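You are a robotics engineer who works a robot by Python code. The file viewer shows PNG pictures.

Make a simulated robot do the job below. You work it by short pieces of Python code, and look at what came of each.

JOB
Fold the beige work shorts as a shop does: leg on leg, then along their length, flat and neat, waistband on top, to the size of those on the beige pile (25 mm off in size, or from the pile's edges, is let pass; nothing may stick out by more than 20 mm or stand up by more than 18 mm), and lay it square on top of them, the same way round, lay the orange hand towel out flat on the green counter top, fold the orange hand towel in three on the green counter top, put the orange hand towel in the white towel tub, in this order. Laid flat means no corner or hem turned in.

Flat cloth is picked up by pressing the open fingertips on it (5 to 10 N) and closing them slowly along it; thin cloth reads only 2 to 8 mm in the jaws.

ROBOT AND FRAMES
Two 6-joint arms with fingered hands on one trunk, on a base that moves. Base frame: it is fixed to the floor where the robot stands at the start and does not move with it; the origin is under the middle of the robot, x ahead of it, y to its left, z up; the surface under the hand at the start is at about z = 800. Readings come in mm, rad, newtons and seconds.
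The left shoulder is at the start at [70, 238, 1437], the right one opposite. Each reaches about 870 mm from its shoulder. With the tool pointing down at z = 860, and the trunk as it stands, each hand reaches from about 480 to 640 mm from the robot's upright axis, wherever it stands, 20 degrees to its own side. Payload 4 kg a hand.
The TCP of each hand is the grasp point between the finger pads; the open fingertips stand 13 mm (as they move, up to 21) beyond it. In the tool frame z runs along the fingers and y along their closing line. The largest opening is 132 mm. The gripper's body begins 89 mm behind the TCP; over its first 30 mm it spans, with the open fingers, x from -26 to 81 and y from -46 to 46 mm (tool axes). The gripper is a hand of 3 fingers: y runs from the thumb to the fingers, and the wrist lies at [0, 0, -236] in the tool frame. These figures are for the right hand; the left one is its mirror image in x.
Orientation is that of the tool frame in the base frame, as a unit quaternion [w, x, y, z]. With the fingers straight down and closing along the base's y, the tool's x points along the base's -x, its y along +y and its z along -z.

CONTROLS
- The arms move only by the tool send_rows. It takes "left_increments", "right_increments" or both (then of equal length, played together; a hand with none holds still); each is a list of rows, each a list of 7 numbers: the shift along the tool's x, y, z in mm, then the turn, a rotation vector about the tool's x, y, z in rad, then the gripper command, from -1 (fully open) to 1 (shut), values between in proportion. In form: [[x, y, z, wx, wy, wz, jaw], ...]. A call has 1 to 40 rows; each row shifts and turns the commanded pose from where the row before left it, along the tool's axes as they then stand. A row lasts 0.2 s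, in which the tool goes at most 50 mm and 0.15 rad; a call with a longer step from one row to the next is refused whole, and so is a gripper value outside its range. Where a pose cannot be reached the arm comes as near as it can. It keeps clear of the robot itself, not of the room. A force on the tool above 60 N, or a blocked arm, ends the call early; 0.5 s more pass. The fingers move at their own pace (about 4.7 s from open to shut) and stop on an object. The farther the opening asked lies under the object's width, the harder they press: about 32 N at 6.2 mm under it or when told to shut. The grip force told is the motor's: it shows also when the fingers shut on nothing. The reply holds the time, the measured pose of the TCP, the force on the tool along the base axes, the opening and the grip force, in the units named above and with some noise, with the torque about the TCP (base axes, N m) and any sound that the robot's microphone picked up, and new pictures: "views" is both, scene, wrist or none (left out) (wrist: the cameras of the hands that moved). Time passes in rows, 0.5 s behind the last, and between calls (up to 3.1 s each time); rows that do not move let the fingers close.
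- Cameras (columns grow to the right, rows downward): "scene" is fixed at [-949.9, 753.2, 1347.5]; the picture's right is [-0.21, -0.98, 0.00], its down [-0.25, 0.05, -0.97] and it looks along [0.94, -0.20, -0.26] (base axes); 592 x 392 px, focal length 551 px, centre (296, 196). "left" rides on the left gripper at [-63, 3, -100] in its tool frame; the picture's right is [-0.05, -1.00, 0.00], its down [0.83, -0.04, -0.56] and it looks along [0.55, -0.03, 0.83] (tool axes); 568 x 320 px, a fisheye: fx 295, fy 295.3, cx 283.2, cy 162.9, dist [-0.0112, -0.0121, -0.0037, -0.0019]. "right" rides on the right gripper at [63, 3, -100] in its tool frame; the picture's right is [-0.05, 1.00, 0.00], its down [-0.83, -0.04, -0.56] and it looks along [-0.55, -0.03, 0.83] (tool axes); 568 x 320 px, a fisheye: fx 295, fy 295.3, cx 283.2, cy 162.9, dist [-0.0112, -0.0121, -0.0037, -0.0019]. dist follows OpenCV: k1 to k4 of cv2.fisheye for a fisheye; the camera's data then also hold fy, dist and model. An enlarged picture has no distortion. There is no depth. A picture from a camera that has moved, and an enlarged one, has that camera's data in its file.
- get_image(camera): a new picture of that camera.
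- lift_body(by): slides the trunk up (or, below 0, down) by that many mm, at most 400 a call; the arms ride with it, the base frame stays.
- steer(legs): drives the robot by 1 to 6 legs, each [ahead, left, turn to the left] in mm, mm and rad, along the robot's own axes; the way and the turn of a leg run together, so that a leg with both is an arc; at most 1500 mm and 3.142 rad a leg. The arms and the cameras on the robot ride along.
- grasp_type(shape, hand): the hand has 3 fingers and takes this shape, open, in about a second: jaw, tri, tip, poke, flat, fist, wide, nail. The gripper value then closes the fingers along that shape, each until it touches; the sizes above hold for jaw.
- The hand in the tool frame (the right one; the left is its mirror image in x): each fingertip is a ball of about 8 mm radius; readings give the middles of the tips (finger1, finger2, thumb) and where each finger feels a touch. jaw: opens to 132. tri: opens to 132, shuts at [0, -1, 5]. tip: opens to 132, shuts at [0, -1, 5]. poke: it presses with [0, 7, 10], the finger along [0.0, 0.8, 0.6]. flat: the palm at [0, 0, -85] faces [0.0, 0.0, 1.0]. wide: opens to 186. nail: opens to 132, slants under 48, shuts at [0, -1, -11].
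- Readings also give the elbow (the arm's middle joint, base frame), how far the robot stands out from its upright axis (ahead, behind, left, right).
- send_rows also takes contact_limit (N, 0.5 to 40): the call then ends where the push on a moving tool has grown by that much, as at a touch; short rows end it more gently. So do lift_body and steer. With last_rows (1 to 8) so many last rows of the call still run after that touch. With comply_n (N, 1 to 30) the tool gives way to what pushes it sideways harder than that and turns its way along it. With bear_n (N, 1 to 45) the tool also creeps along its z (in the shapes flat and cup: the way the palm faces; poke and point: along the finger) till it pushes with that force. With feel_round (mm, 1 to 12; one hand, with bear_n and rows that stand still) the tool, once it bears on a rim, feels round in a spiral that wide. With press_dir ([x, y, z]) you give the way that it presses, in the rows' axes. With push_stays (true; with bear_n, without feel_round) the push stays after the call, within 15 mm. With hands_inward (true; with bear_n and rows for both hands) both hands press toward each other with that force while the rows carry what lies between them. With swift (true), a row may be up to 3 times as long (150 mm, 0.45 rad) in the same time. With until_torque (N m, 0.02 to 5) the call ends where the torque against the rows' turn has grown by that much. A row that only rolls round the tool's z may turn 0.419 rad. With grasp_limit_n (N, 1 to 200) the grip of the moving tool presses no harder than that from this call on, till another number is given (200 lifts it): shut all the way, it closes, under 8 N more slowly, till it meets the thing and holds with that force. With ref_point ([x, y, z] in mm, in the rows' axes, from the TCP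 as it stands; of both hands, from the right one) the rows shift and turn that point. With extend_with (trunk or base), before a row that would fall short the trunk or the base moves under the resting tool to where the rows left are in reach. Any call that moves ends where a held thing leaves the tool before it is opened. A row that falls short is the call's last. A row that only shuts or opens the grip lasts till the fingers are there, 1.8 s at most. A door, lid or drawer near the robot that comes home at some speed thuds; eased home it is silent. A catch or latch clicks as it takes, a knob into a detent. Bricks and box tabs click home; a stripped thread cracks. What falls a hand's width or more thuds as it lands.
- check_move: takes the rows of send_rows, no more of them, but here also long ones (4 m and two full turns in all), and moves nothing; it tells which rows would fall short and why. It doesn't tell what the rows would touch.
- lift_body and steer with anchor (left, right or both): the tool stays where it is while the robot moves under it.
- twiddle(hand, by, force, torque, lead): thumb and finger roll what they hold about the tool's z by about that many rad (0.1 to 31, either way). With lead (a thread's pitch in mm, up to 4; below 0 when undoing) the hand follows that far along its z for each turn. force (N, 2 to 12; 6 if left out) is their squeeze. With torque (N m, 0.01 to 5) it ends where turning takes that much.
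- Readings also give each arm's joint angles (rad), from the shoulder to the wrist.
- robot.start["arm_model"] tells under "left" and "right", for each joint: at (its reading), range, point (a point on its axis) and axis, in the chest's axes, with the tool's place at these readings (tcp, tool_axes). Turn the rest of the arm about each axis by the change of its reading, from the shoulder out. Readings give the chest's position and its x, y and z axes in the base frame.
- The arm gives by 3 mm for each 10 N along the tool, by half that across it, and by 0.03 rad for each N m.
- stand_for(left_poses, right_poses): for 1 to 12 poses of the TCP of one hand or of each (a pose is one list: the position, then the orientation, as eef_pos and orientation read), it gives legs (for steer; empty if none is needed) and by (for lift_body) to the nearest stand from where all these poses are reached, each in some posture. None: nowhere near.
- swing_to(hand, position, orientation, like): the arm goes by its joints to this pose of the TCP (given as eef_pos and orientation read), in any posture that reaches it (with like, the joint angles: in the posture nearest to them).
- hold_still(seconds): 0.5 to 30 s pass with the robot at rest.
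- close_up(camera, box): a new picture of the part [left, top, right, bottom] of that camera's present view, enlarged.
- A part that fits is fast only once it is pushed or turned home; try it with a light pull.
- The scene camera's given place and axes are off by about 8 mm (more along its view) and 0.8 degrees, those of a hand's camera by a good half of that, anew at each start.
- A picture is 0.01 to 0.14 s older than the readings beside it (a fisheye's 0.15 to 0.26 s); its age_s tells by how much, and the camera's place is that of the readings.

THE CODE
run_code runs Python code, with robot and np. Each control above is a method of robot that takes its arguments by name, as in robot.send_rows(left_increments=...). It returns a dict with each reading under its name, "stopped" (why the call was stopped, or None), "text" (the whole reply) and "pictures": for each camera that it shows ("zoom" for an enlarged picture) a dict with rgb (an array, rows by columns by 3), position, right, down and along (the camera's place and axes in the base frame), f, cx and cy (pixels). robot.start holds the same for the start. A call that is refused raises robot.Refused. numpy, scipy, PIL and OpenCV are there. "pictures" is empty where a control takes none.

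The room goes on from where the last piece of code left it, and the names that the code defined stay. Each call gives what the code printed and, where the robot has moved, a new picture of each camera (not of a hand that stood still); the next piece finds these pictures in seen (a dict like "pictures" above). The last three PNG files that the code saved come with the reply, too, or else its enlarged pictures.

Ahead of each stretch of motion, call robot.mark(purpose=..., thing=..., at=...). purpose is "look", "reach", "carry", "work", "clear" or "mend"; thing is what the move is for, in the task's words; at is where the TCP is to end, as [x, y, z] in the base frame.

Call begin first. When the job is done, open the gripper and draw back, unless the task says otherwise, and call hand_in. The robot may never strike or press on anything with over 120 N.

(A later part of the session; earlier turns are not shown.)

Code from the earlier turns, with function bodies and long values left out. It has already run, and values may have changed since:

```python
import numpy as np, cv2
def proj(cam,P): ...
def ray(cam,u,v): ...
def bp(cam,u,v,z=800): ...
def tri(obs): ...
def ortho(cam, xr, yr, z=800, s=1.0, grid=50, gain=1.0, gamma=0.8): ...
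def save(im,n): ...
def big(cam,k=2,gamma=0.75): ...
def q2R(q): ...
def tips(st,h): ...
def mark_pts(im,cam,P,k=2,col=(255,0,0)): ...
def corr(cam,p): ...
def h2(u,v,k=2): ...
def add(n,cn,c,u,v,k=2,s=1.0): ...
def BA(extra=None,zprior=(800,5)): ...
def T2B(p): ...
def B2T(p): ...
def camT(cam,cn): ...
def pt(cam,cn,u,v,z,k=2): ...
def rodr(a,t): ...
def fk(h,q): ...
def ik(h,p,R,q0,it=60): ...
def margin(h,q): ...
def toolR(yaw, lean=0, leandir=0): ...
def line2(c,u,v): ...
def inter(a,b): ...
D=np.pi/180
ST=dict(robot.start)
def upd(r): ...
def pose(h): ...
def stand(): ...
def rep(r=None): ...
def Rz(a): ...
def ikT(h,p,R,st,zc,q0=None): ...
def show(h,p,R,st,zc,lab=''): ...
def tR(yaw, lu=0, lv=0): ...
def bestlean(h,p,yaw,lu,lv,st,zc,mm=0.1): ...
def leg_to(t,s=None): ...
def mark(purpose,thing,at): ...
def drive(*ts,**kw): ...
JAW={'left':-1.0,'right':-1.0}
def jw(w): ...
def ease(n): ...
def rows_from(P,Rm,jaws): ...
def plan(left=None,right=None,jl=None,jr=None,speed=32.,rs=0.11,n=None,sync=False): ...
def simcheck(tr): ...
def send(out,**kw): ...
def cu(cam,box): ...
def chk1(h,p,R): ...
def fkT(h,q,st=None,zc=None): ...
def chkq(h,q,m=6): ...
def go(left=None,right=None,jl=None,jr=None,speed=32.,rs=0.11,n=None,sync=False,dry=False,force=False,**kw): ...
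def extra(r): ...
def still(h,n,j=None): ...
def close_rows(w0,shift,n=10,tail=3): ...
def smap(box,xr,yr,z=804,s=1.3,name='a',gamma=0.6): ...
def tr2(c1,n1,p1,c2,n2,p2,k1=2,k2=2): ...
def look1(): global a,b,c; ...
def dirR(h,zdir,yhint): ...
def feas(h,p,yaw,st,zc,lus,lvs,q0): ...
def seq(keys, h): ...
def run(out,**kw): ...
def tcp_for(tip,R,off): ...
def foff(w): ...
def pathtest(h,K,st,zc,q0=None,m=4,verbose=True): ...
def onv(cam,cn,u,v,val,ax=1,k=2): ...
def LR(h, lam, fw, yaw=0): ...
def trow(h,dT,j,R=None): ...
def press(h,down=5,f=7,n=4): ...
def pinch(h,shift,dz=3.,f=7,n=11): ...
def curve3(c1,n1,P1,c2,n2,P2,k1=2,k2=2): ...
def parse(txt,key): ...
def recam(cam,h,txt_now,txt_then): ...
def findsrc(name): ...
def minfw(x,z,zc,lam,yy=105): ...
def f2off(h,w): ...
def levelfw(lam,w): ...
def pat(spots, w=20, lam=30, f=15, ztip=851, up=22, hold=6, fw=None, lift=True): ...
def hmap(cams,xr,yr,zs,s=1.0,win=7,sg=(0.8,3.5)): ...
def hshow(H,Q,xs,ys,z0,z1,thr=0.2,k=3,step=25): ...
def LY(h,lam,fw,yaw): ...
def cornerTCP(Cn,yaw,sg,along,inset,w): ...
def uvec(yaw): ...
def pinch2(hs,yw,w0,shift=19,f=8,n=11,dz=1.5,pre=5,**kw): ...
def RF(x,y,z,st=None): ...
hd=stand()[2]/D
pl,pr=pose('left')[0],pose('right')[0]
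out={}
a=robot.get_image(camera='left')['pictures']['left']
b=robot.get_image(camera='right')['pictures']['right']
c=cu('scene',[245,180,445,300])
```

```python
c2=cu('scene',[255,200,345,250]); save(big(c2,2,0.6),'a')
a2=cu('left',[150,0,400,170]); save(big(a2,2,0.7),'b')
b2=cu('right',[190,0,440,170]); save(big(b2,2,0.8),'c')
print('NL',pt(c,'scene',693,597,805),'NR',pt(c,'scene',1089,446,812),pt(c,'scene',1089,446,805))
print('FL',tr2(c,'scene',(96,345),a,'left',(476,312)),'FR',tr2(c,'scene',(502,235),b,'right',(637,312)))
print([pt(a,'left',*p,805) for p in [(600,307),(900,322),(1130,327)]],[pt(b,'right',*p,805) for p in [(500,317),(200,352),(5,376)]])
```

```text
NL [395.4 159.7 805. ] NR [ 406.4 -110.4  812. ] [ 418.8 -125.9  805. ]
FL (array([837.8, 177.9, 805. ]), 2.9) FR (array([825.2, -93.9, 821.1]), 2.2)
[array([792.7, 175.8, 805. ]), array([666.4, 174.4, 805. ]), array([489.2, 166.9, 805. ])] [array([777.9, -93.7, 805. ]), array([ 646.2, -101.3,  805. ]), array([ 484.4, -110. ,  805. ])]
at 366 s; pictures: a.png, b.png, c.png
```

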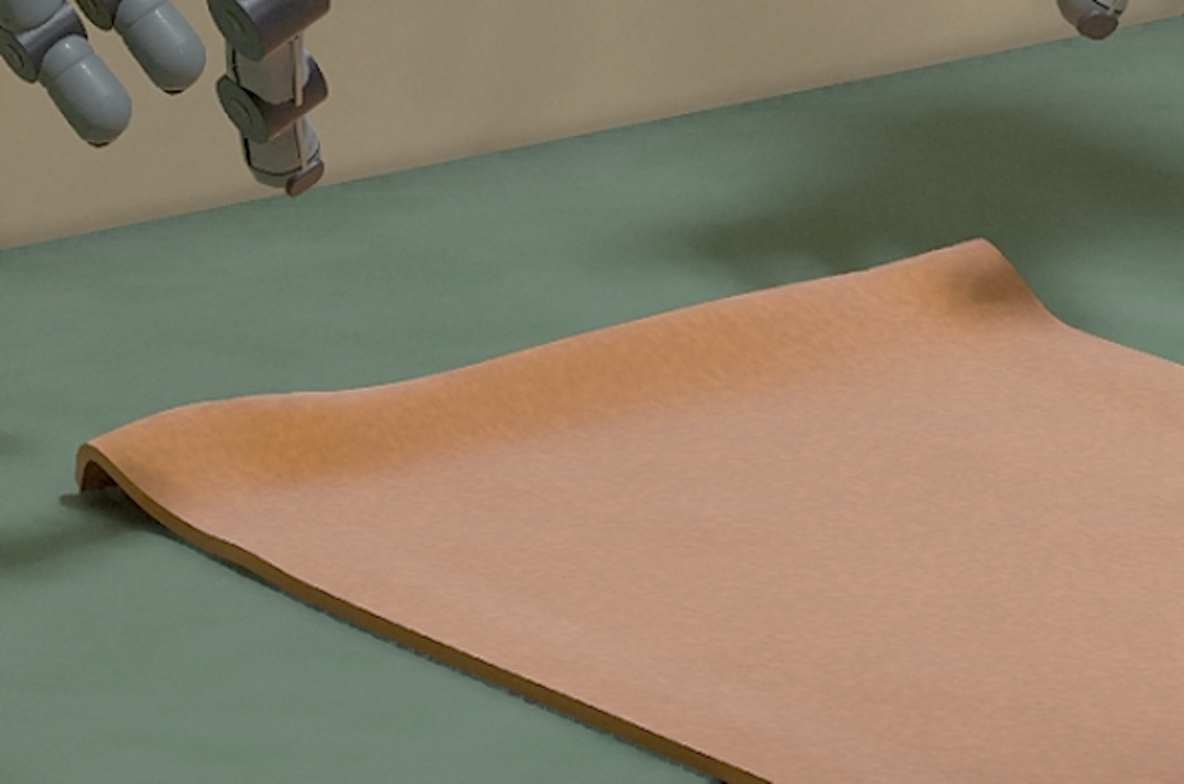

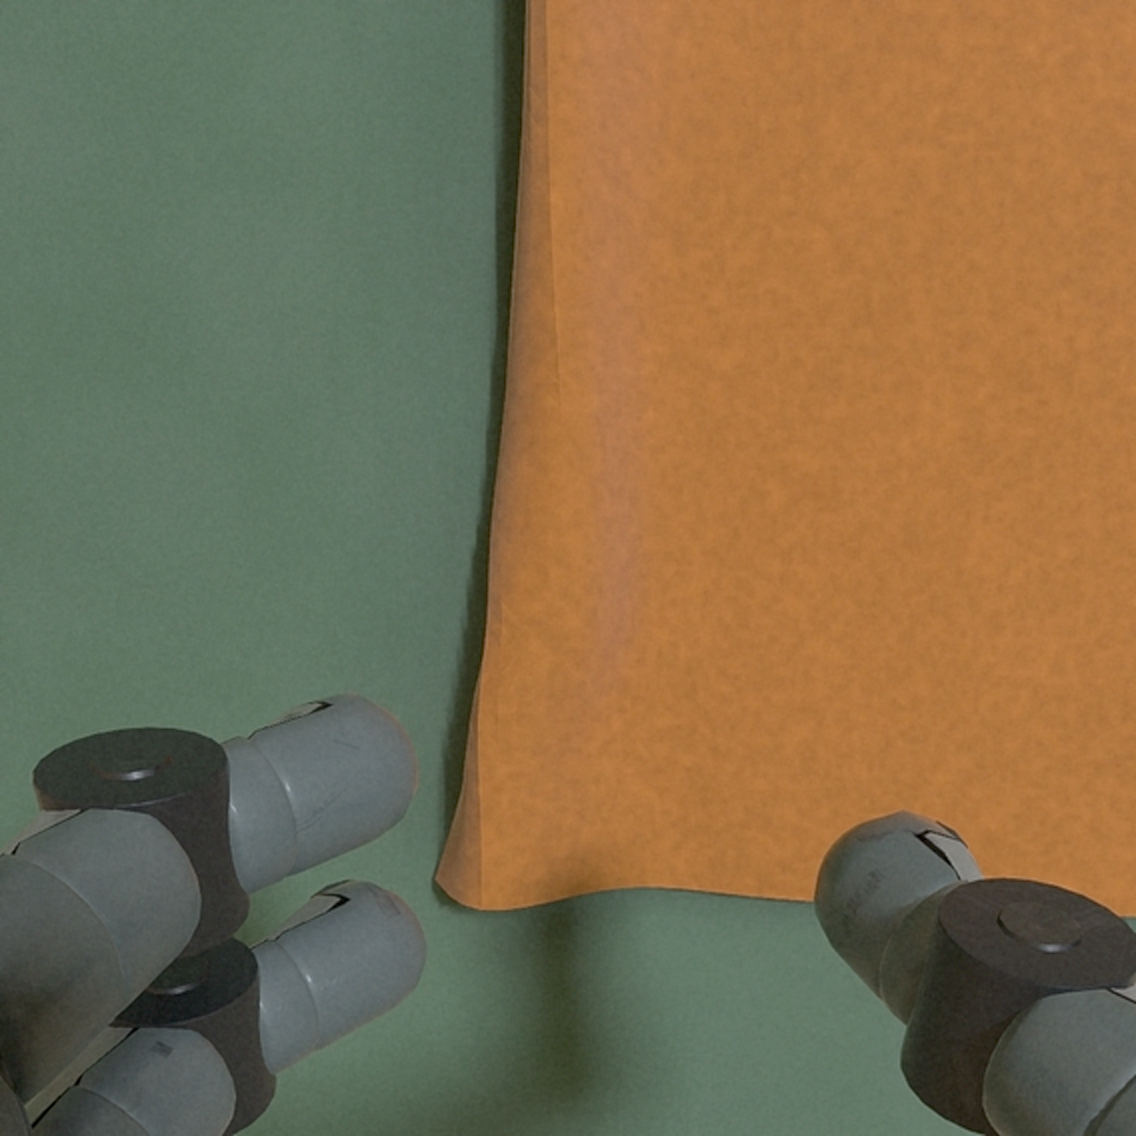

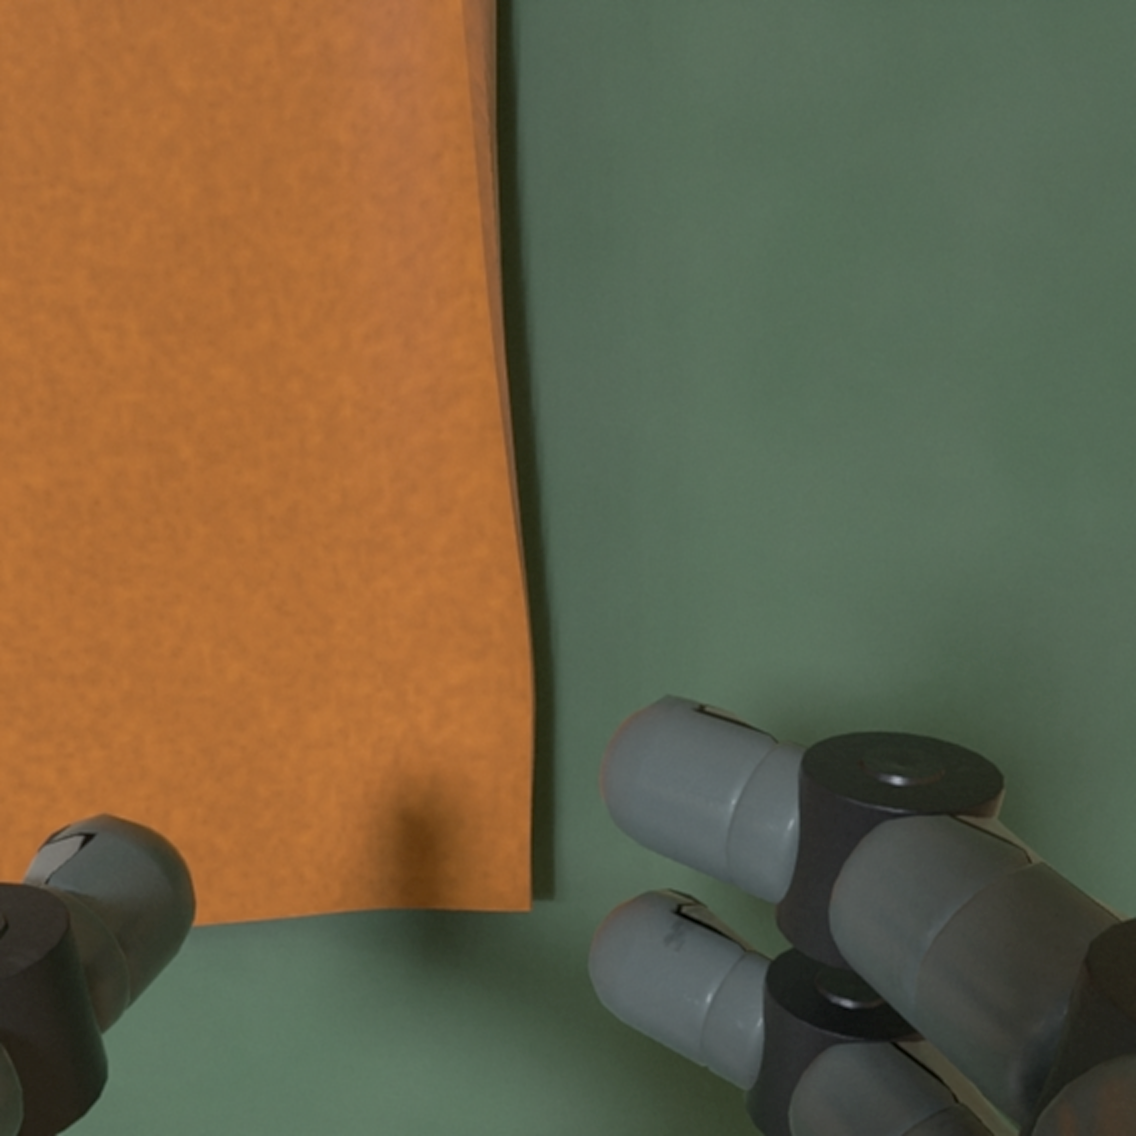

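```python
o1=ortho(camT(a2,'left'),(770,870),(-110,200),z=820,s=3.5,grid=20); o2=ortho(camT(b2,'right'),(770,870),(-110,200),z=820,s=3.5,grid=20)
save(np.vstack([o1,o2]),'a')
print(tr2(c2,'scene',(90,443),a2,'left',(483,908)))
for p in [(200,402),(350,388),(600,326),(850,272)]: print(onv(c2,'scene',*p,818,ax=0))
```

```text
(array([828.6, 178.9, 817.5]), 0.8)
[818.  153.4 825.4]
[818.  109.6 820.7]
[818.   33.6 822.6]
[818.  -46.3 822.4]
at 366 s; pictures: a.png
```

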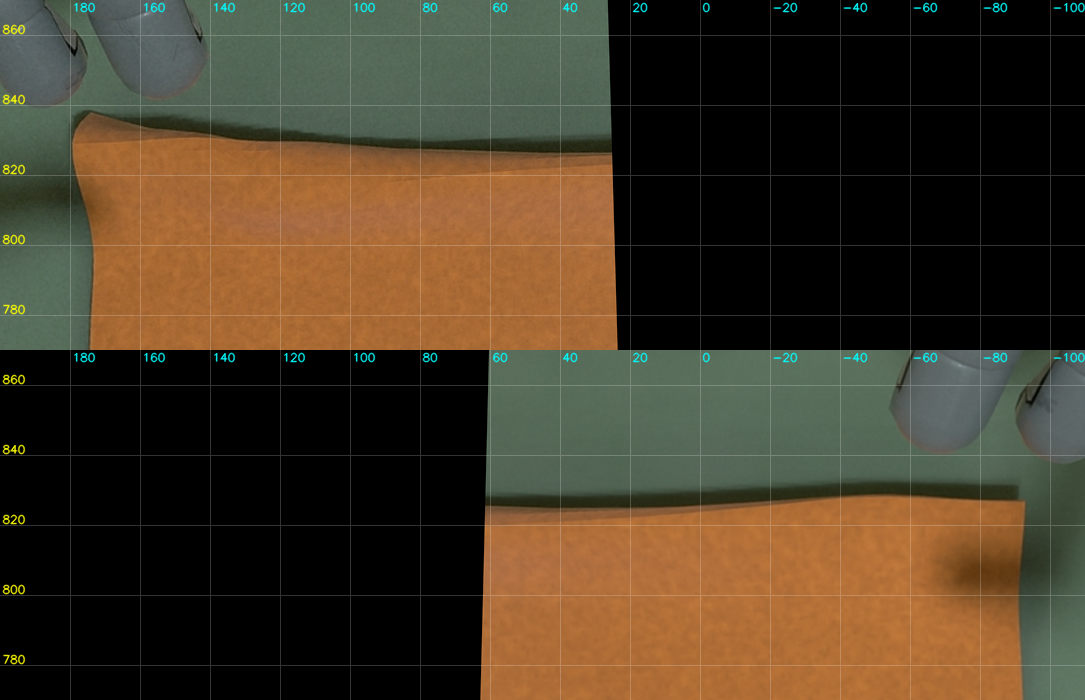

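```python
mark('look','orange hand towel',[805,-165,858])
r=go(right=[((805,-165,858),LR('right',55,4))],views='none')
b=robot.get_image(camera='right')['pictures']['right']
b2=cu('right',[200,0,380,110]); save(big(b2,2,0.8),'a')
```

```text
right rows 6 worst err 25.3 min marg 0.04 max dq 0.54 end q [ 0.94  0.25  0.    0.07  1.09 -1.46 -0.67]
right hand would fall short: row 5, 6 (row 5: the arm is stretched; short by 3.0 mm and 0.017 rad; the last pose is in reach with the trunk moved by -150.0 mm; with extend_with the robot looks for a place from which the rows are in reach)
right fingertips at the last pose, as now bent (base frame): [[822.0, 209.0, 868.0], [829.0, 197.0, 848.0], [770.0, 178.0, 854.0]]
Traceback (most recent call last):
  File "code145", line 2, in <module>
    r=go(right=[((805,-165,858),LR('right',55,4))],views='none')
  File "code21", line 10, in go
    if not ok and not force: raise RuntimeError('path not reachable; nothing moved')
                             ^^^^^^^^^^^^^^^^^^^^^^^^^^^^^^^^^^^^^^^^^^^^^^^^^^^^^^^
RuntimeError: path not reachable; nothing moved
at 366 s; pictures: scene
```

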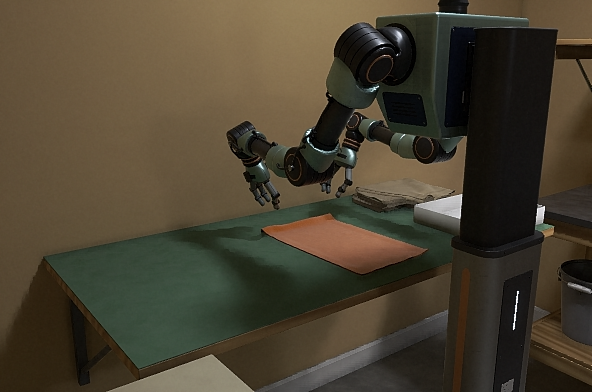

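```python
r=go(right=[((785,-160,862),LR('right',52,14))],views='none')
b=robot.get_image(camera='right')['pictures']['right']
b2=cu('right',[220,0,400,120]); save(big(b2,2,0.8),'a')
```

```text
right rows 6 worst err 0.0 min marg 0.13 max dq 0.20 end q [ 0.54  0.28  0.    0.79  1.18 -1.46 -0.49]
stopped: None
t 368.3 stand [205.5  49.6] -0.3 chest z 1347.0
left [800.2 165.5 905.9] y [1.   0.   0.05] z [ 0.05 -0.43 -0.9 ] w 43.8 gf 0.1 F [0.  0.  0.1] q [ 0.56 -0.03  0.    1.2   0.41 -1.68  0.08]
right [ 785.1 -159.4  862.6] y [ 0.97 -0.    0.24] z [ 0.15  0.79 -0.6 ] w 42.3 gf 0.0 F [-0.2 -0.8  1.2] q [ 0.52  0.28  0.    0.84  1.18 -1.47 -0.46]
at 368 s; pictures: scene, right, a.png
```

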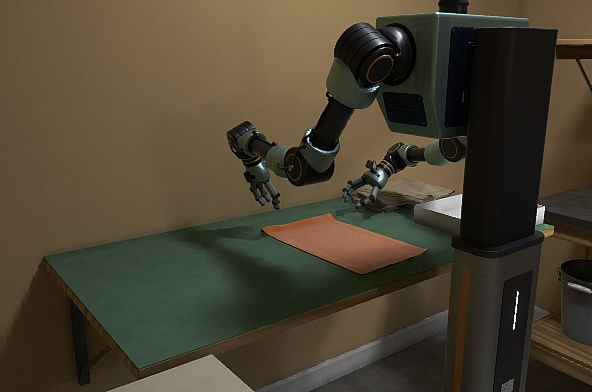

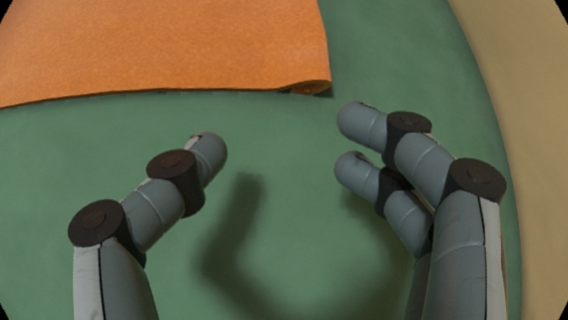

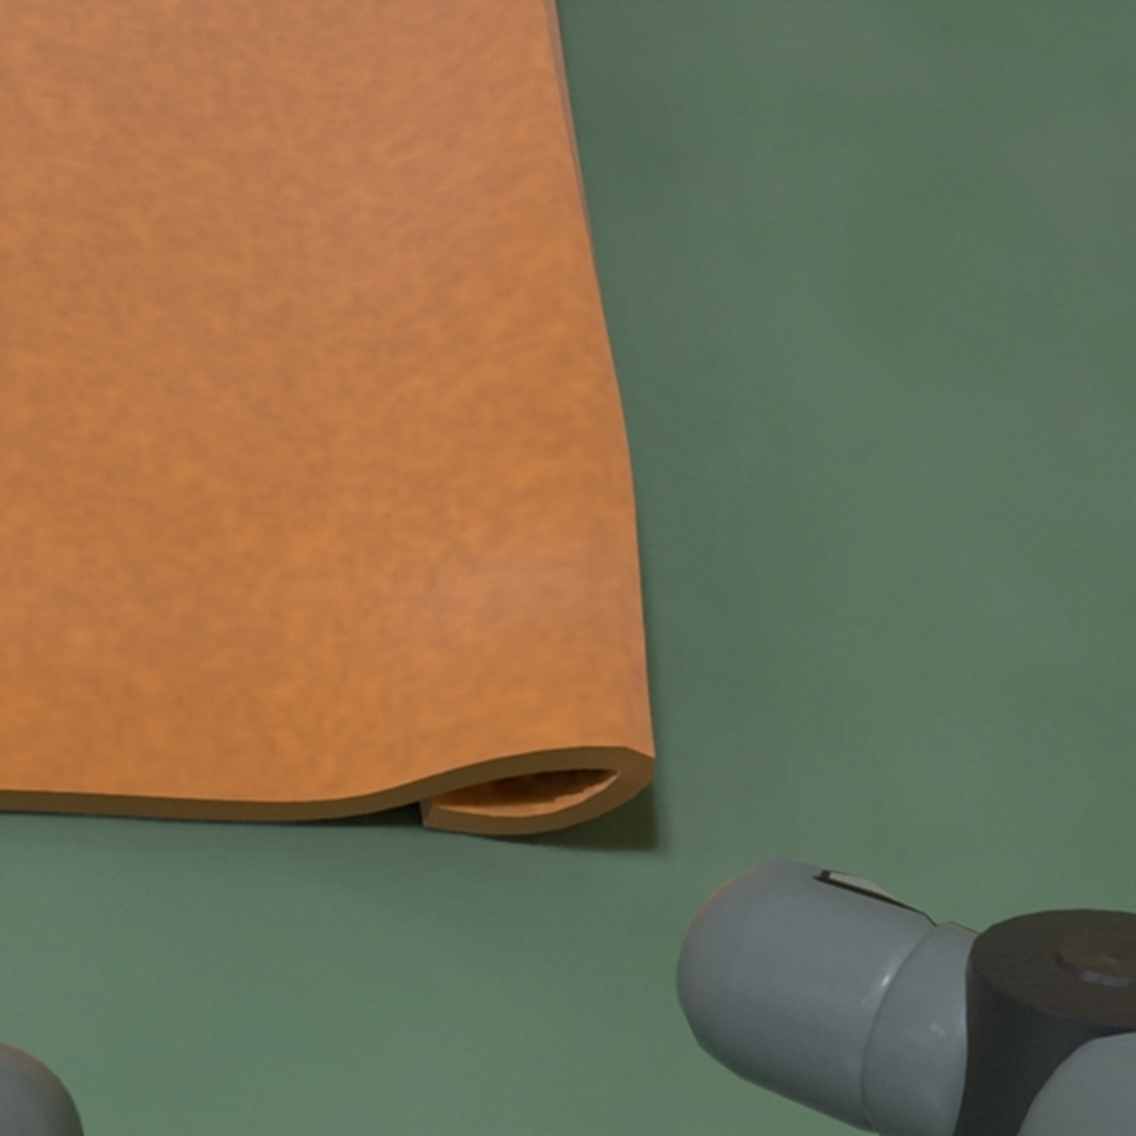

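```python
RL=LR('left',25,2.5); RR=LR('right',25,1)
pL=tcp_for([846,162,812],RL,f2off('left',27)); pR=tcp_for([842,-81,812],RR,f2off('right',26)); print(pL,pR)
mark('mend','orange hand towel',pR)
r=go(left=[(pL+[-2,2,45],RL),(pL+[0,0,30],RL)],right=[((810,-100,872),LR('right',34,5)),(pR+[0,0,30],RR)],jl=jw(27),jr=jw(26),speed=18,views='none')
r=go(left=[(pL,RL)],right=[(pR,RR)],speed=12,views='none')
r=send({h:[[0,0,1.0,0,0,0,JAW[h]]]+still(h,4) for h in ('left','right')},bear_n=6,views='none'); rep(r); extra(r)
for h in ('left','right'): print([B2T(np.array(t)).round(1) for t in tips(ST,h)])
a=robot.get_image(camera='left')['pictures']['left']; save(big(a,2,0.7),'a')
b=robot.get_image(camera='right')['pictures']['right']; save(big(b,2,0.8),'b')
c=cu('scene',[250,185,360,255]); save(big(c,2,0.6),'c')
```

```text
[824.113 153.111 820.384] [820.84  -72.111 820.963]
left rows 9 worst err 0.0 min marg 0.10 max dq 0.07 end q [ 0.7  -0.05  0.    0.77  0.4  -1.43 -0.02]
right rows 9 worst err 0.0 min marg 0.11 max dq 0.14 end q [ 0.73 -0.04  0.    0.73  0.41 -1.45 -0.03]
stopped: None
t 371.1 stand [205.5  49.6] -0.3 chest z 1347.0
left [824.1 153.5 850.3] y [ 1.   -0.    0.04] z [ 0.04 -0.42 -0.91] w 25.8 gf 0.0 F [-0.3  0.3  0. ] q [ 0.67 -0.05  0.    0.84  0.39 -1.46 -0.01]
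right [819.9 -73.2 851.1] y [1.   0.01 0.02] z [ 0.01  0.43 -0.9 ] w 25.2 gf 0.1 F [-0.4 -0.2  0.9] q [ 0.7  -0.04  0.    0.8   0.42 -1.48 -0.03]
left rows 4 worst err 0.0 min marg 0.10 max dq 0.07 end q [ 0.75 -0.05  0.    0.58  0.41 -1.3  -0.07]
right rows 4 worst err 0.0 min marg 0.12 max dq 0.07 end q [ 0.79 -0.03  0.    0.53  0.43 -1.32 -0.09]
stopped: None
t 372.6 stand [205.5  49.6] -0.3 chest z 1347.0
left [824.6 153.4 820.3] y [ 1.   -0.    0.04] z [ 0.04 -0.42 -0.91] w 25.8 gf 0.1 F [0.1 0.3 0.2] q [ 0.71 -0.05  0.    0.67  0.41 -1.34 -0.06]
right [821.3 -72.7 821.1] y [ 1.   -0.01  0.01] z [ 0.02  0.42 -0.91] w 25.2 gf 0.1 F [-0.3 -0.3  0.9] q [ 0.75 -0.04  0.    0.61  0.42 -1.35 -0.07]
stopped: None
t 374.1 stand [205.5  49.6] -0.3 chest z 1347.1
left [825.7 151.9 818.5] y [ 1.   -0.    0.05] z [ 0.04 -0.42 -0.91] w 26.4 gf 0.0 F [-1.3  1.8  6.2] q [ 0.73 -0.05  0.    0.64  0.4  -1.32 -0.06]
right [822.1 -70.9 818.9] y [ 1.   -0.01  0.02] z [ 0.02  0.42 -0.91] w 26.1 gf 0.0 F [ 0.5 -1.5  5.5] q [ 0.76 -0.04  0.    0.57  0.42 -1.33 -0.08]
  >> left_mean force: [-1.25, 1.09, 5.02]
  >> left_touch: [-, [15.6, 19.2, 14.2], -]
  >> right_mean force: [0.75, -1.04, 4.02]
  >> right_touch: [-, [-15.9, 19.2, 13.9], -]
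[array([848.3, 139.2, 819.9]), array([846.6, 160.9, 809.1]), array([803.6, 150.1, 813.6])]
[array([842.9, -58.3, 820.1]), array([841.8, -79.8, 810.5]), array([800. , -69.2, 814.9])]
at 374 s; pictures: scene, right, left, a.png, b.png, c.png
```

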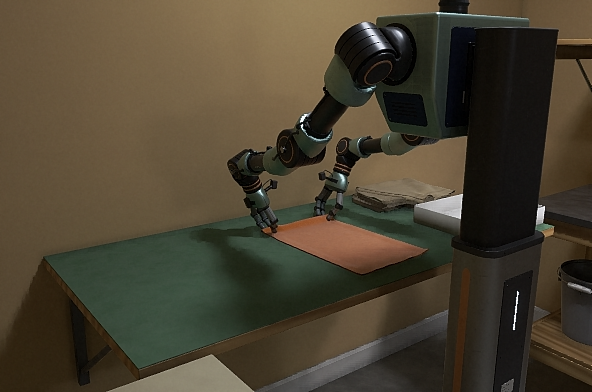

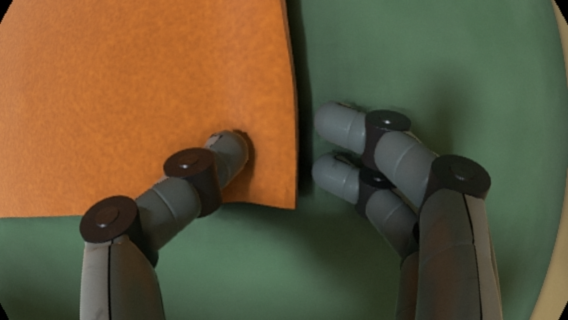

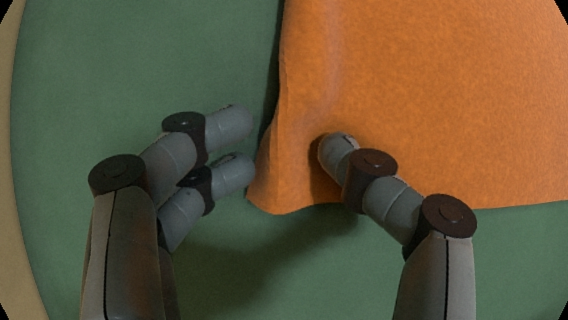

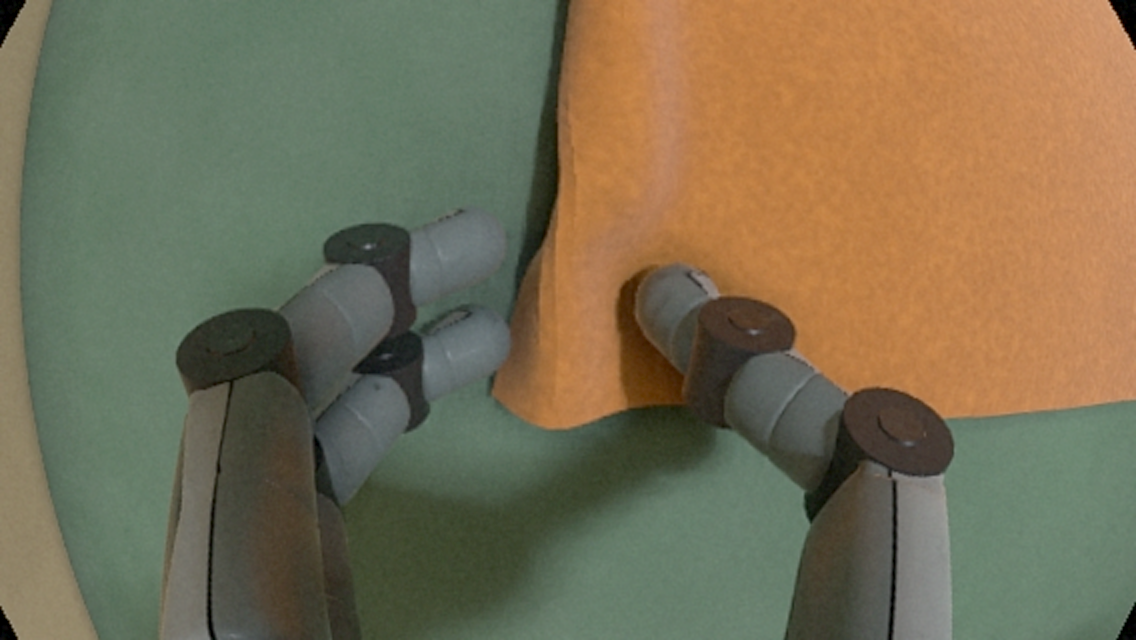

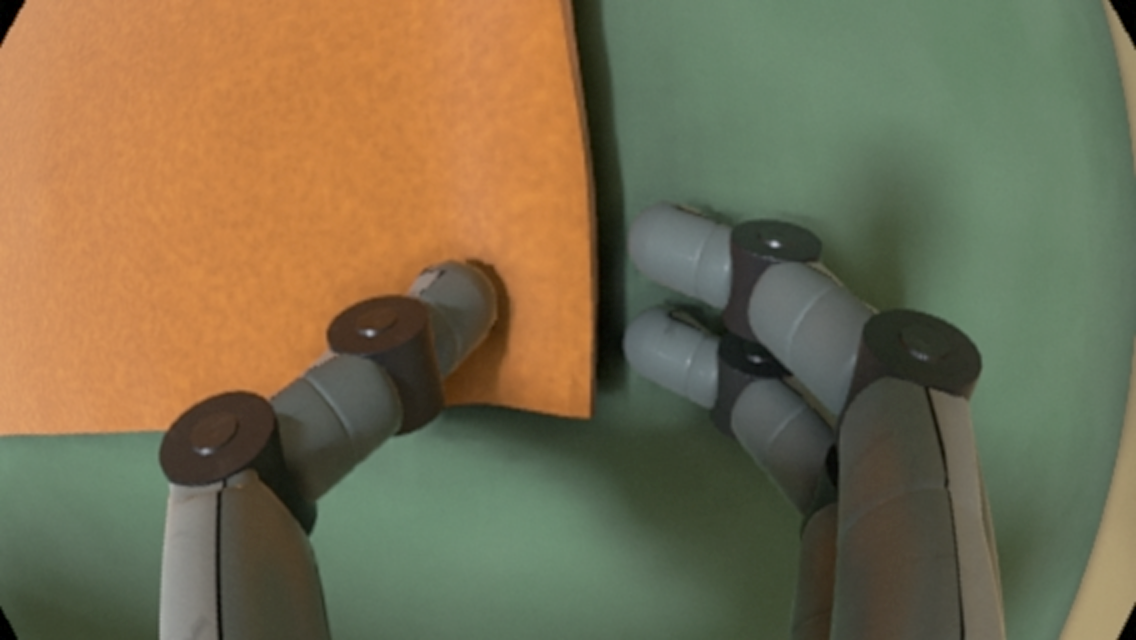

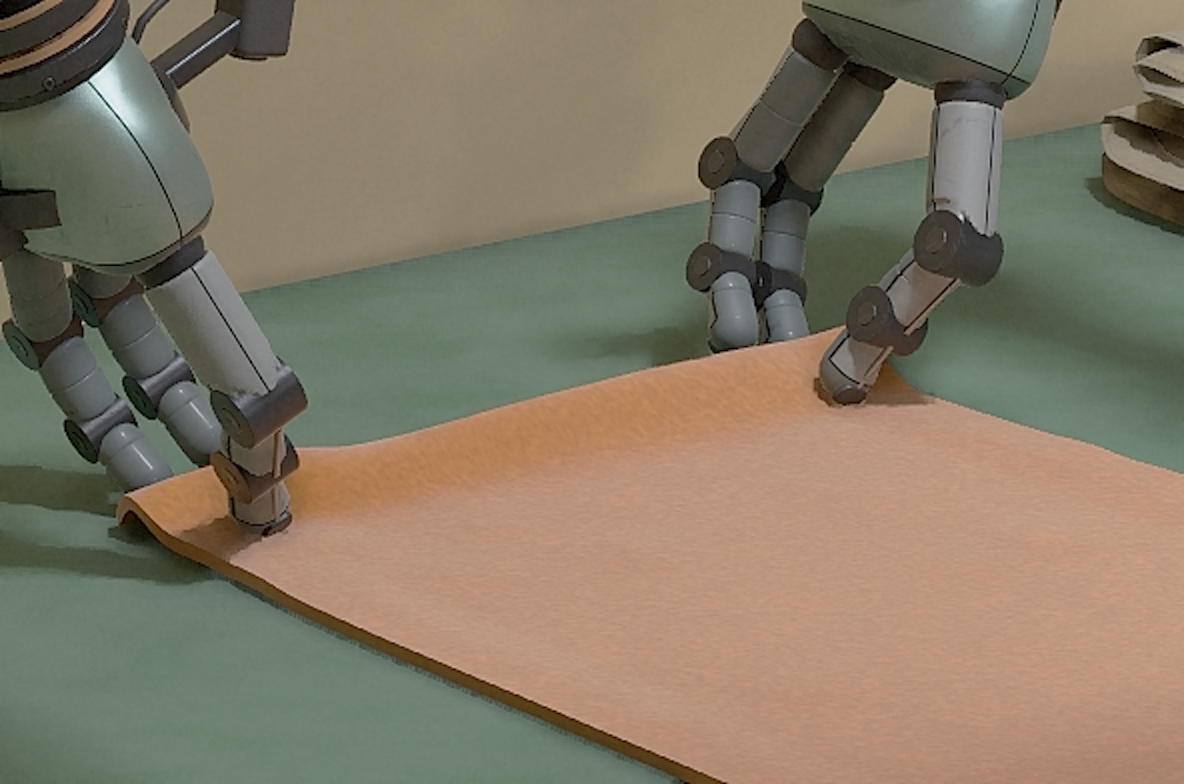

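```python
r=pinch2(('left','right'),{'left':0,'right':0},26,shift=9,f=6,dz=1.0,n=7,pre=0,grasp_limit_n=9)
a=robot.get_image(camera='left')['pictures']['left']; save(big(a,2,0.7),'a')
b=robot.get_image(camera='right')['pictures']['right']; save(big(b,2,0.8),'b')
```

```text
stopped: None
t 376.4 stand [205.5  49.6] -0.3 chest z 1347.1
left [818.1 150.  818. ] y [ 1.   -0.    0.05] z [ 0.05 -0.42 -0.91] w 10.7 gf 9.0 F [2.2 0.7 6.7] q [ 0.68 -0.06  0.    0.73  0.4  -1.35 -0.05]
right [813.8 -69.9 817.8] y [ 1.   -0.01  0.02] z [ 0.02  0.42 -0.91] w 12.2 gf 9.0 F [ 1.5 -0.7  6.7] q [ 0.7  -0.04  0.    0.68  0.41 -1.36 -0.06]
  >> left_mean force: [1.74, 1.42, 6.93]
  >> left_touch: [-, [16.2, 8.6, 13.8], -]
  >> right_mean force: [1.66, 0.18, 6.7]
  >> right_touch: [-, [-15.2, 9.4, 11.9], -]
[array([828.7, 137.1, 819.6]), array([829. , 159.1, 809.9]), array([809.7, 148.8, 815.3])]
[array([823.9, -57.3, 820.7]), array([824.6, -79.3, 810.2]), array([803.1, -69. , 815.5])]
at 376 s; pictures: scene, right, left, a.png, b.png
```

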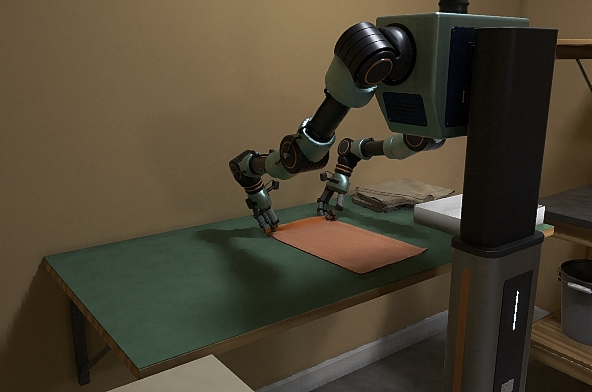

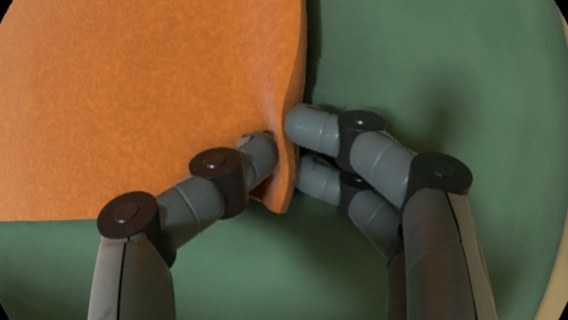

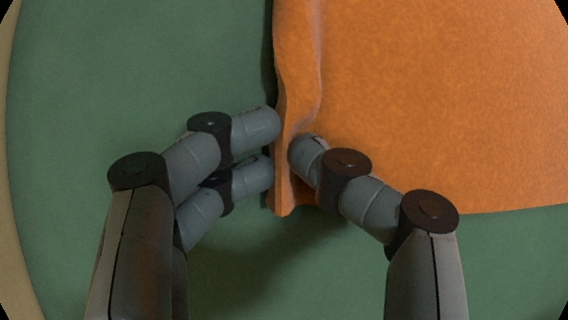

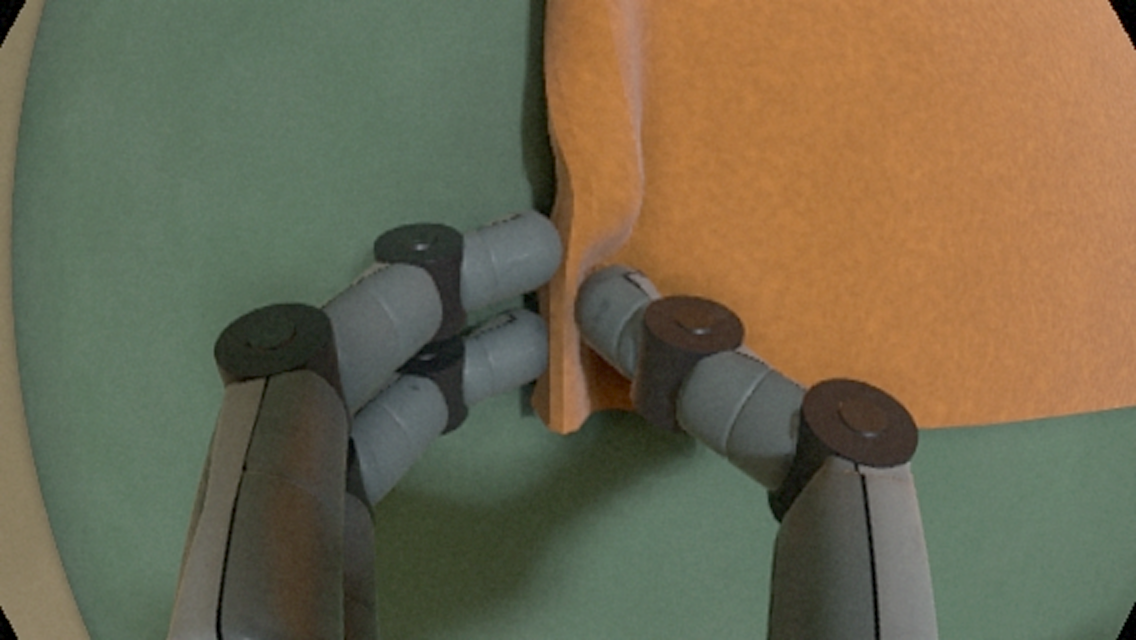

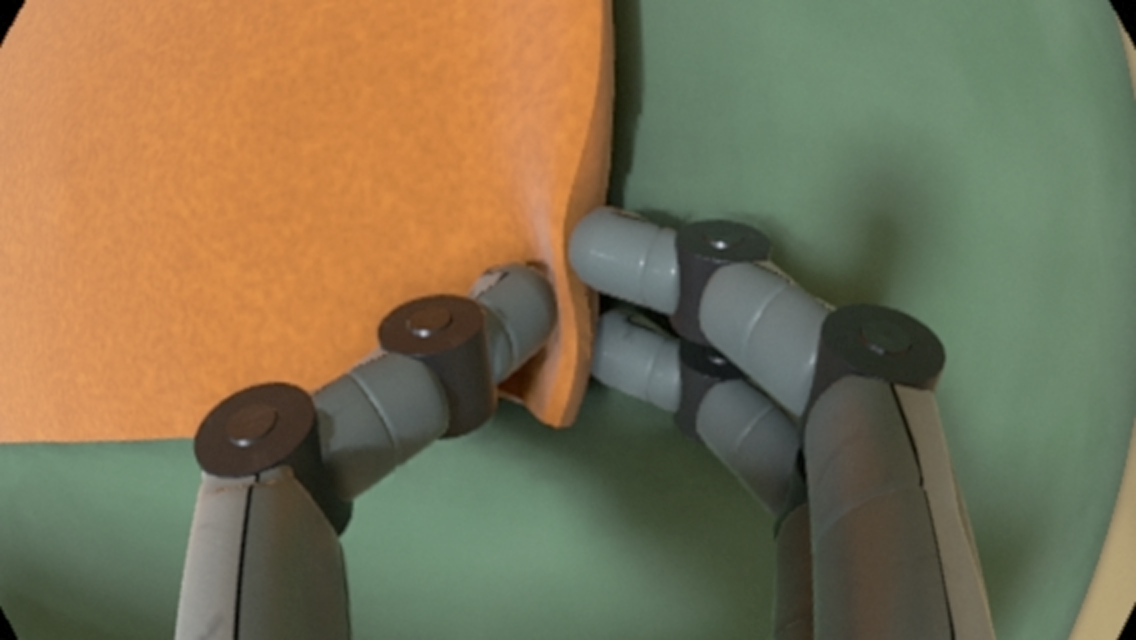

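```python
mark('mend','orange hand towel',[805,150,872])
r=go(left=[((816,150,845),LR('left',25,14)),((805,150,872),LR('left',25,36))],right=[((812,-70,845),LR('right',25,14)),((803,-70,872),LR('right',25,36))],speed=12,rs=0.08,sync=True,views='none')
a=robot.get_image(camera='left')['pictures']['left']; save(big(a,2,0.7),'a')
b=robot.get_image(camera='right')['pictures']['right']; save(big(b,2,0.8),'b')
c=cu('scene',[250,180,360,255]); save(big(c,2,0.6),'c')
```

```text
left rows 11 worst err 0.0 min marg 0.06 max dq 0.12 end q [ 0.19 -0.09  0.    1.49  0.4  -1.1  -0.22]
right rows 11 worst err 0.0 min marg 0.09 max dq 0.14 end q [ 0.19 -0.06  0.    1.5   0.43 -1.11 -0.23]
stopped: None
t 379.2 stand [205.5  49.6] -0.3 chest z 1347.0
left [802.8 149.8 868.2] y [0.81 0.   0.58] z [ 0.53 -0.42 -0.74] w 6.4 gf 3.7 F [-0.5 -0.1  0. ] q [ 0.17 -0.09  0.    1.51  0.4  -1.11 -0.22]
right [800.4 -70.1 869.1] y [0.81 0.   0.59] z [ 0.53  0.42 -0.74] w 8.1 gf 4.2 F [-0.3  0.   0.4] q [ 0.17 -0.06  0.    1.52  0.43 -1.12 -0.24]
at 379 s; pictures: scene, right, left, a.png, b.png, c.png
```

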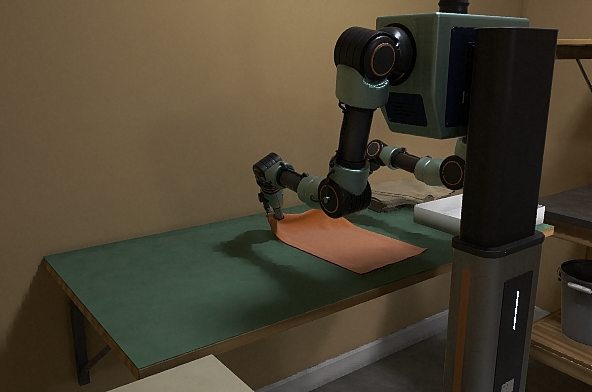

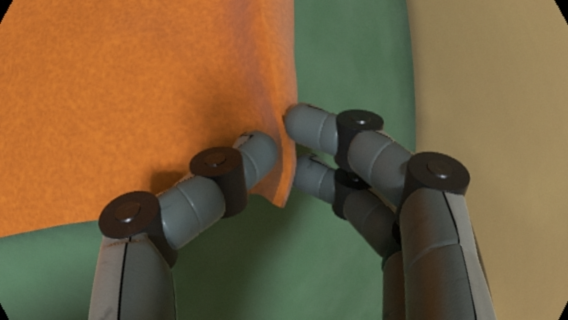

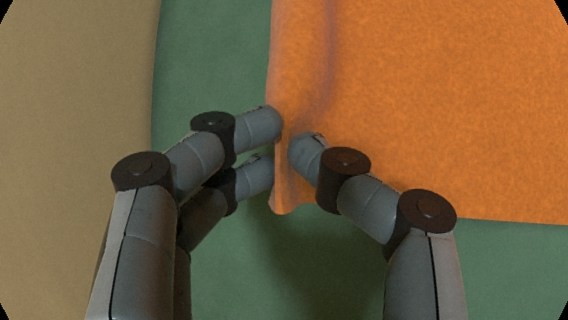

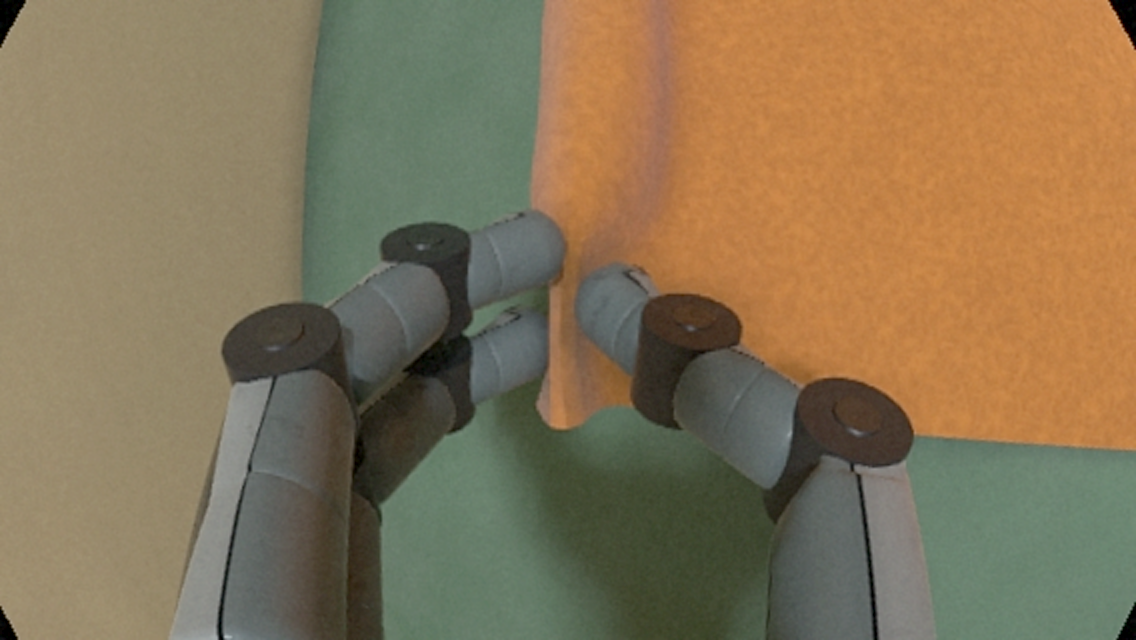

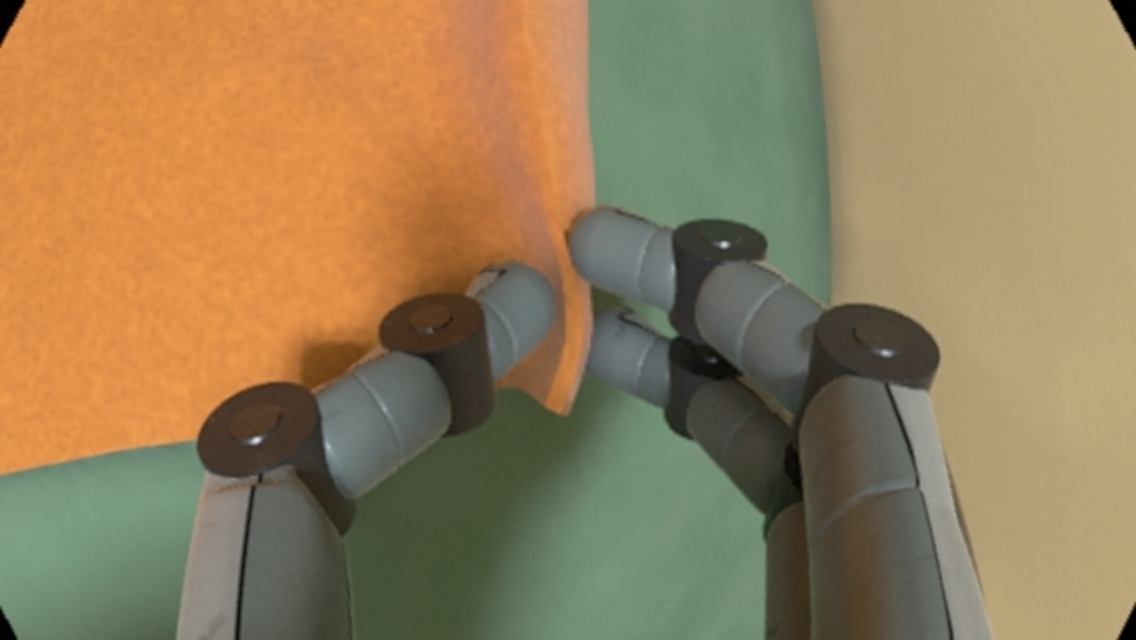

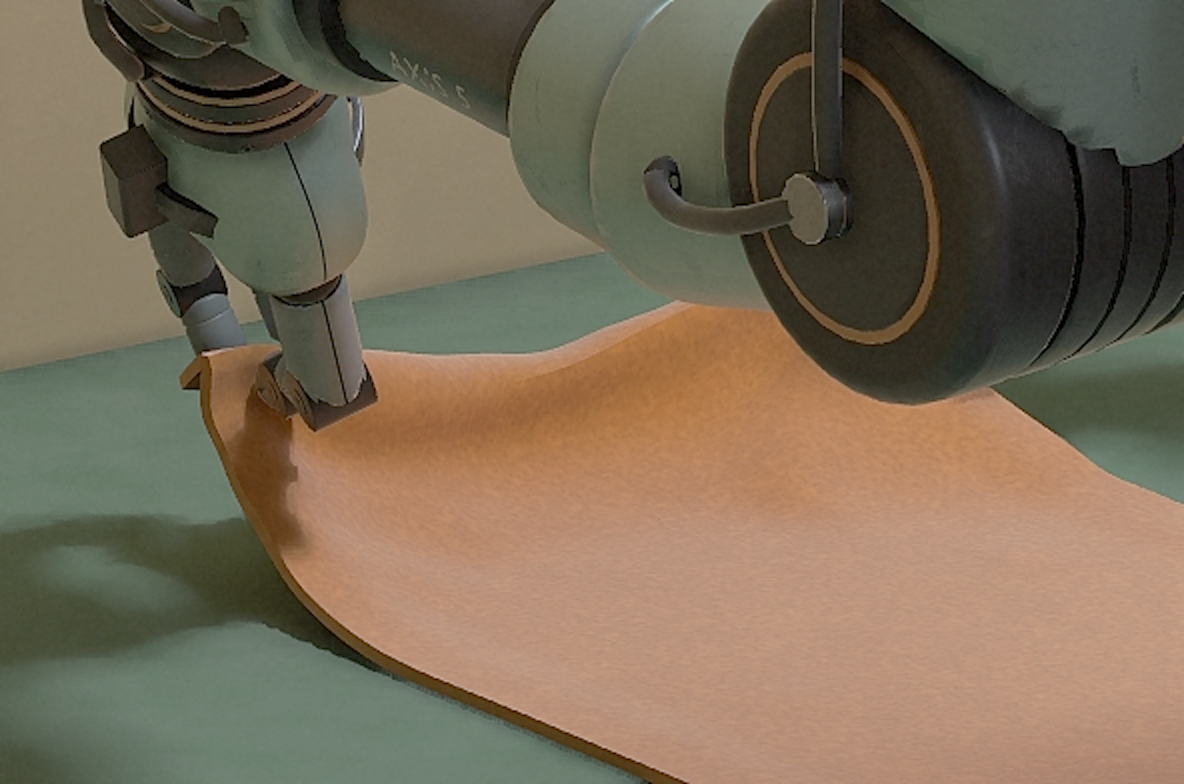

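```python
a2=cu('left',[60,0,508,170]); save(big(a2,2,0.7),'a')
b2=cu('right',[235,120,335,220]); save(big(b2,2,0.8),'b')
```

```text
at 379 s; pictures: a.png, b.png
```

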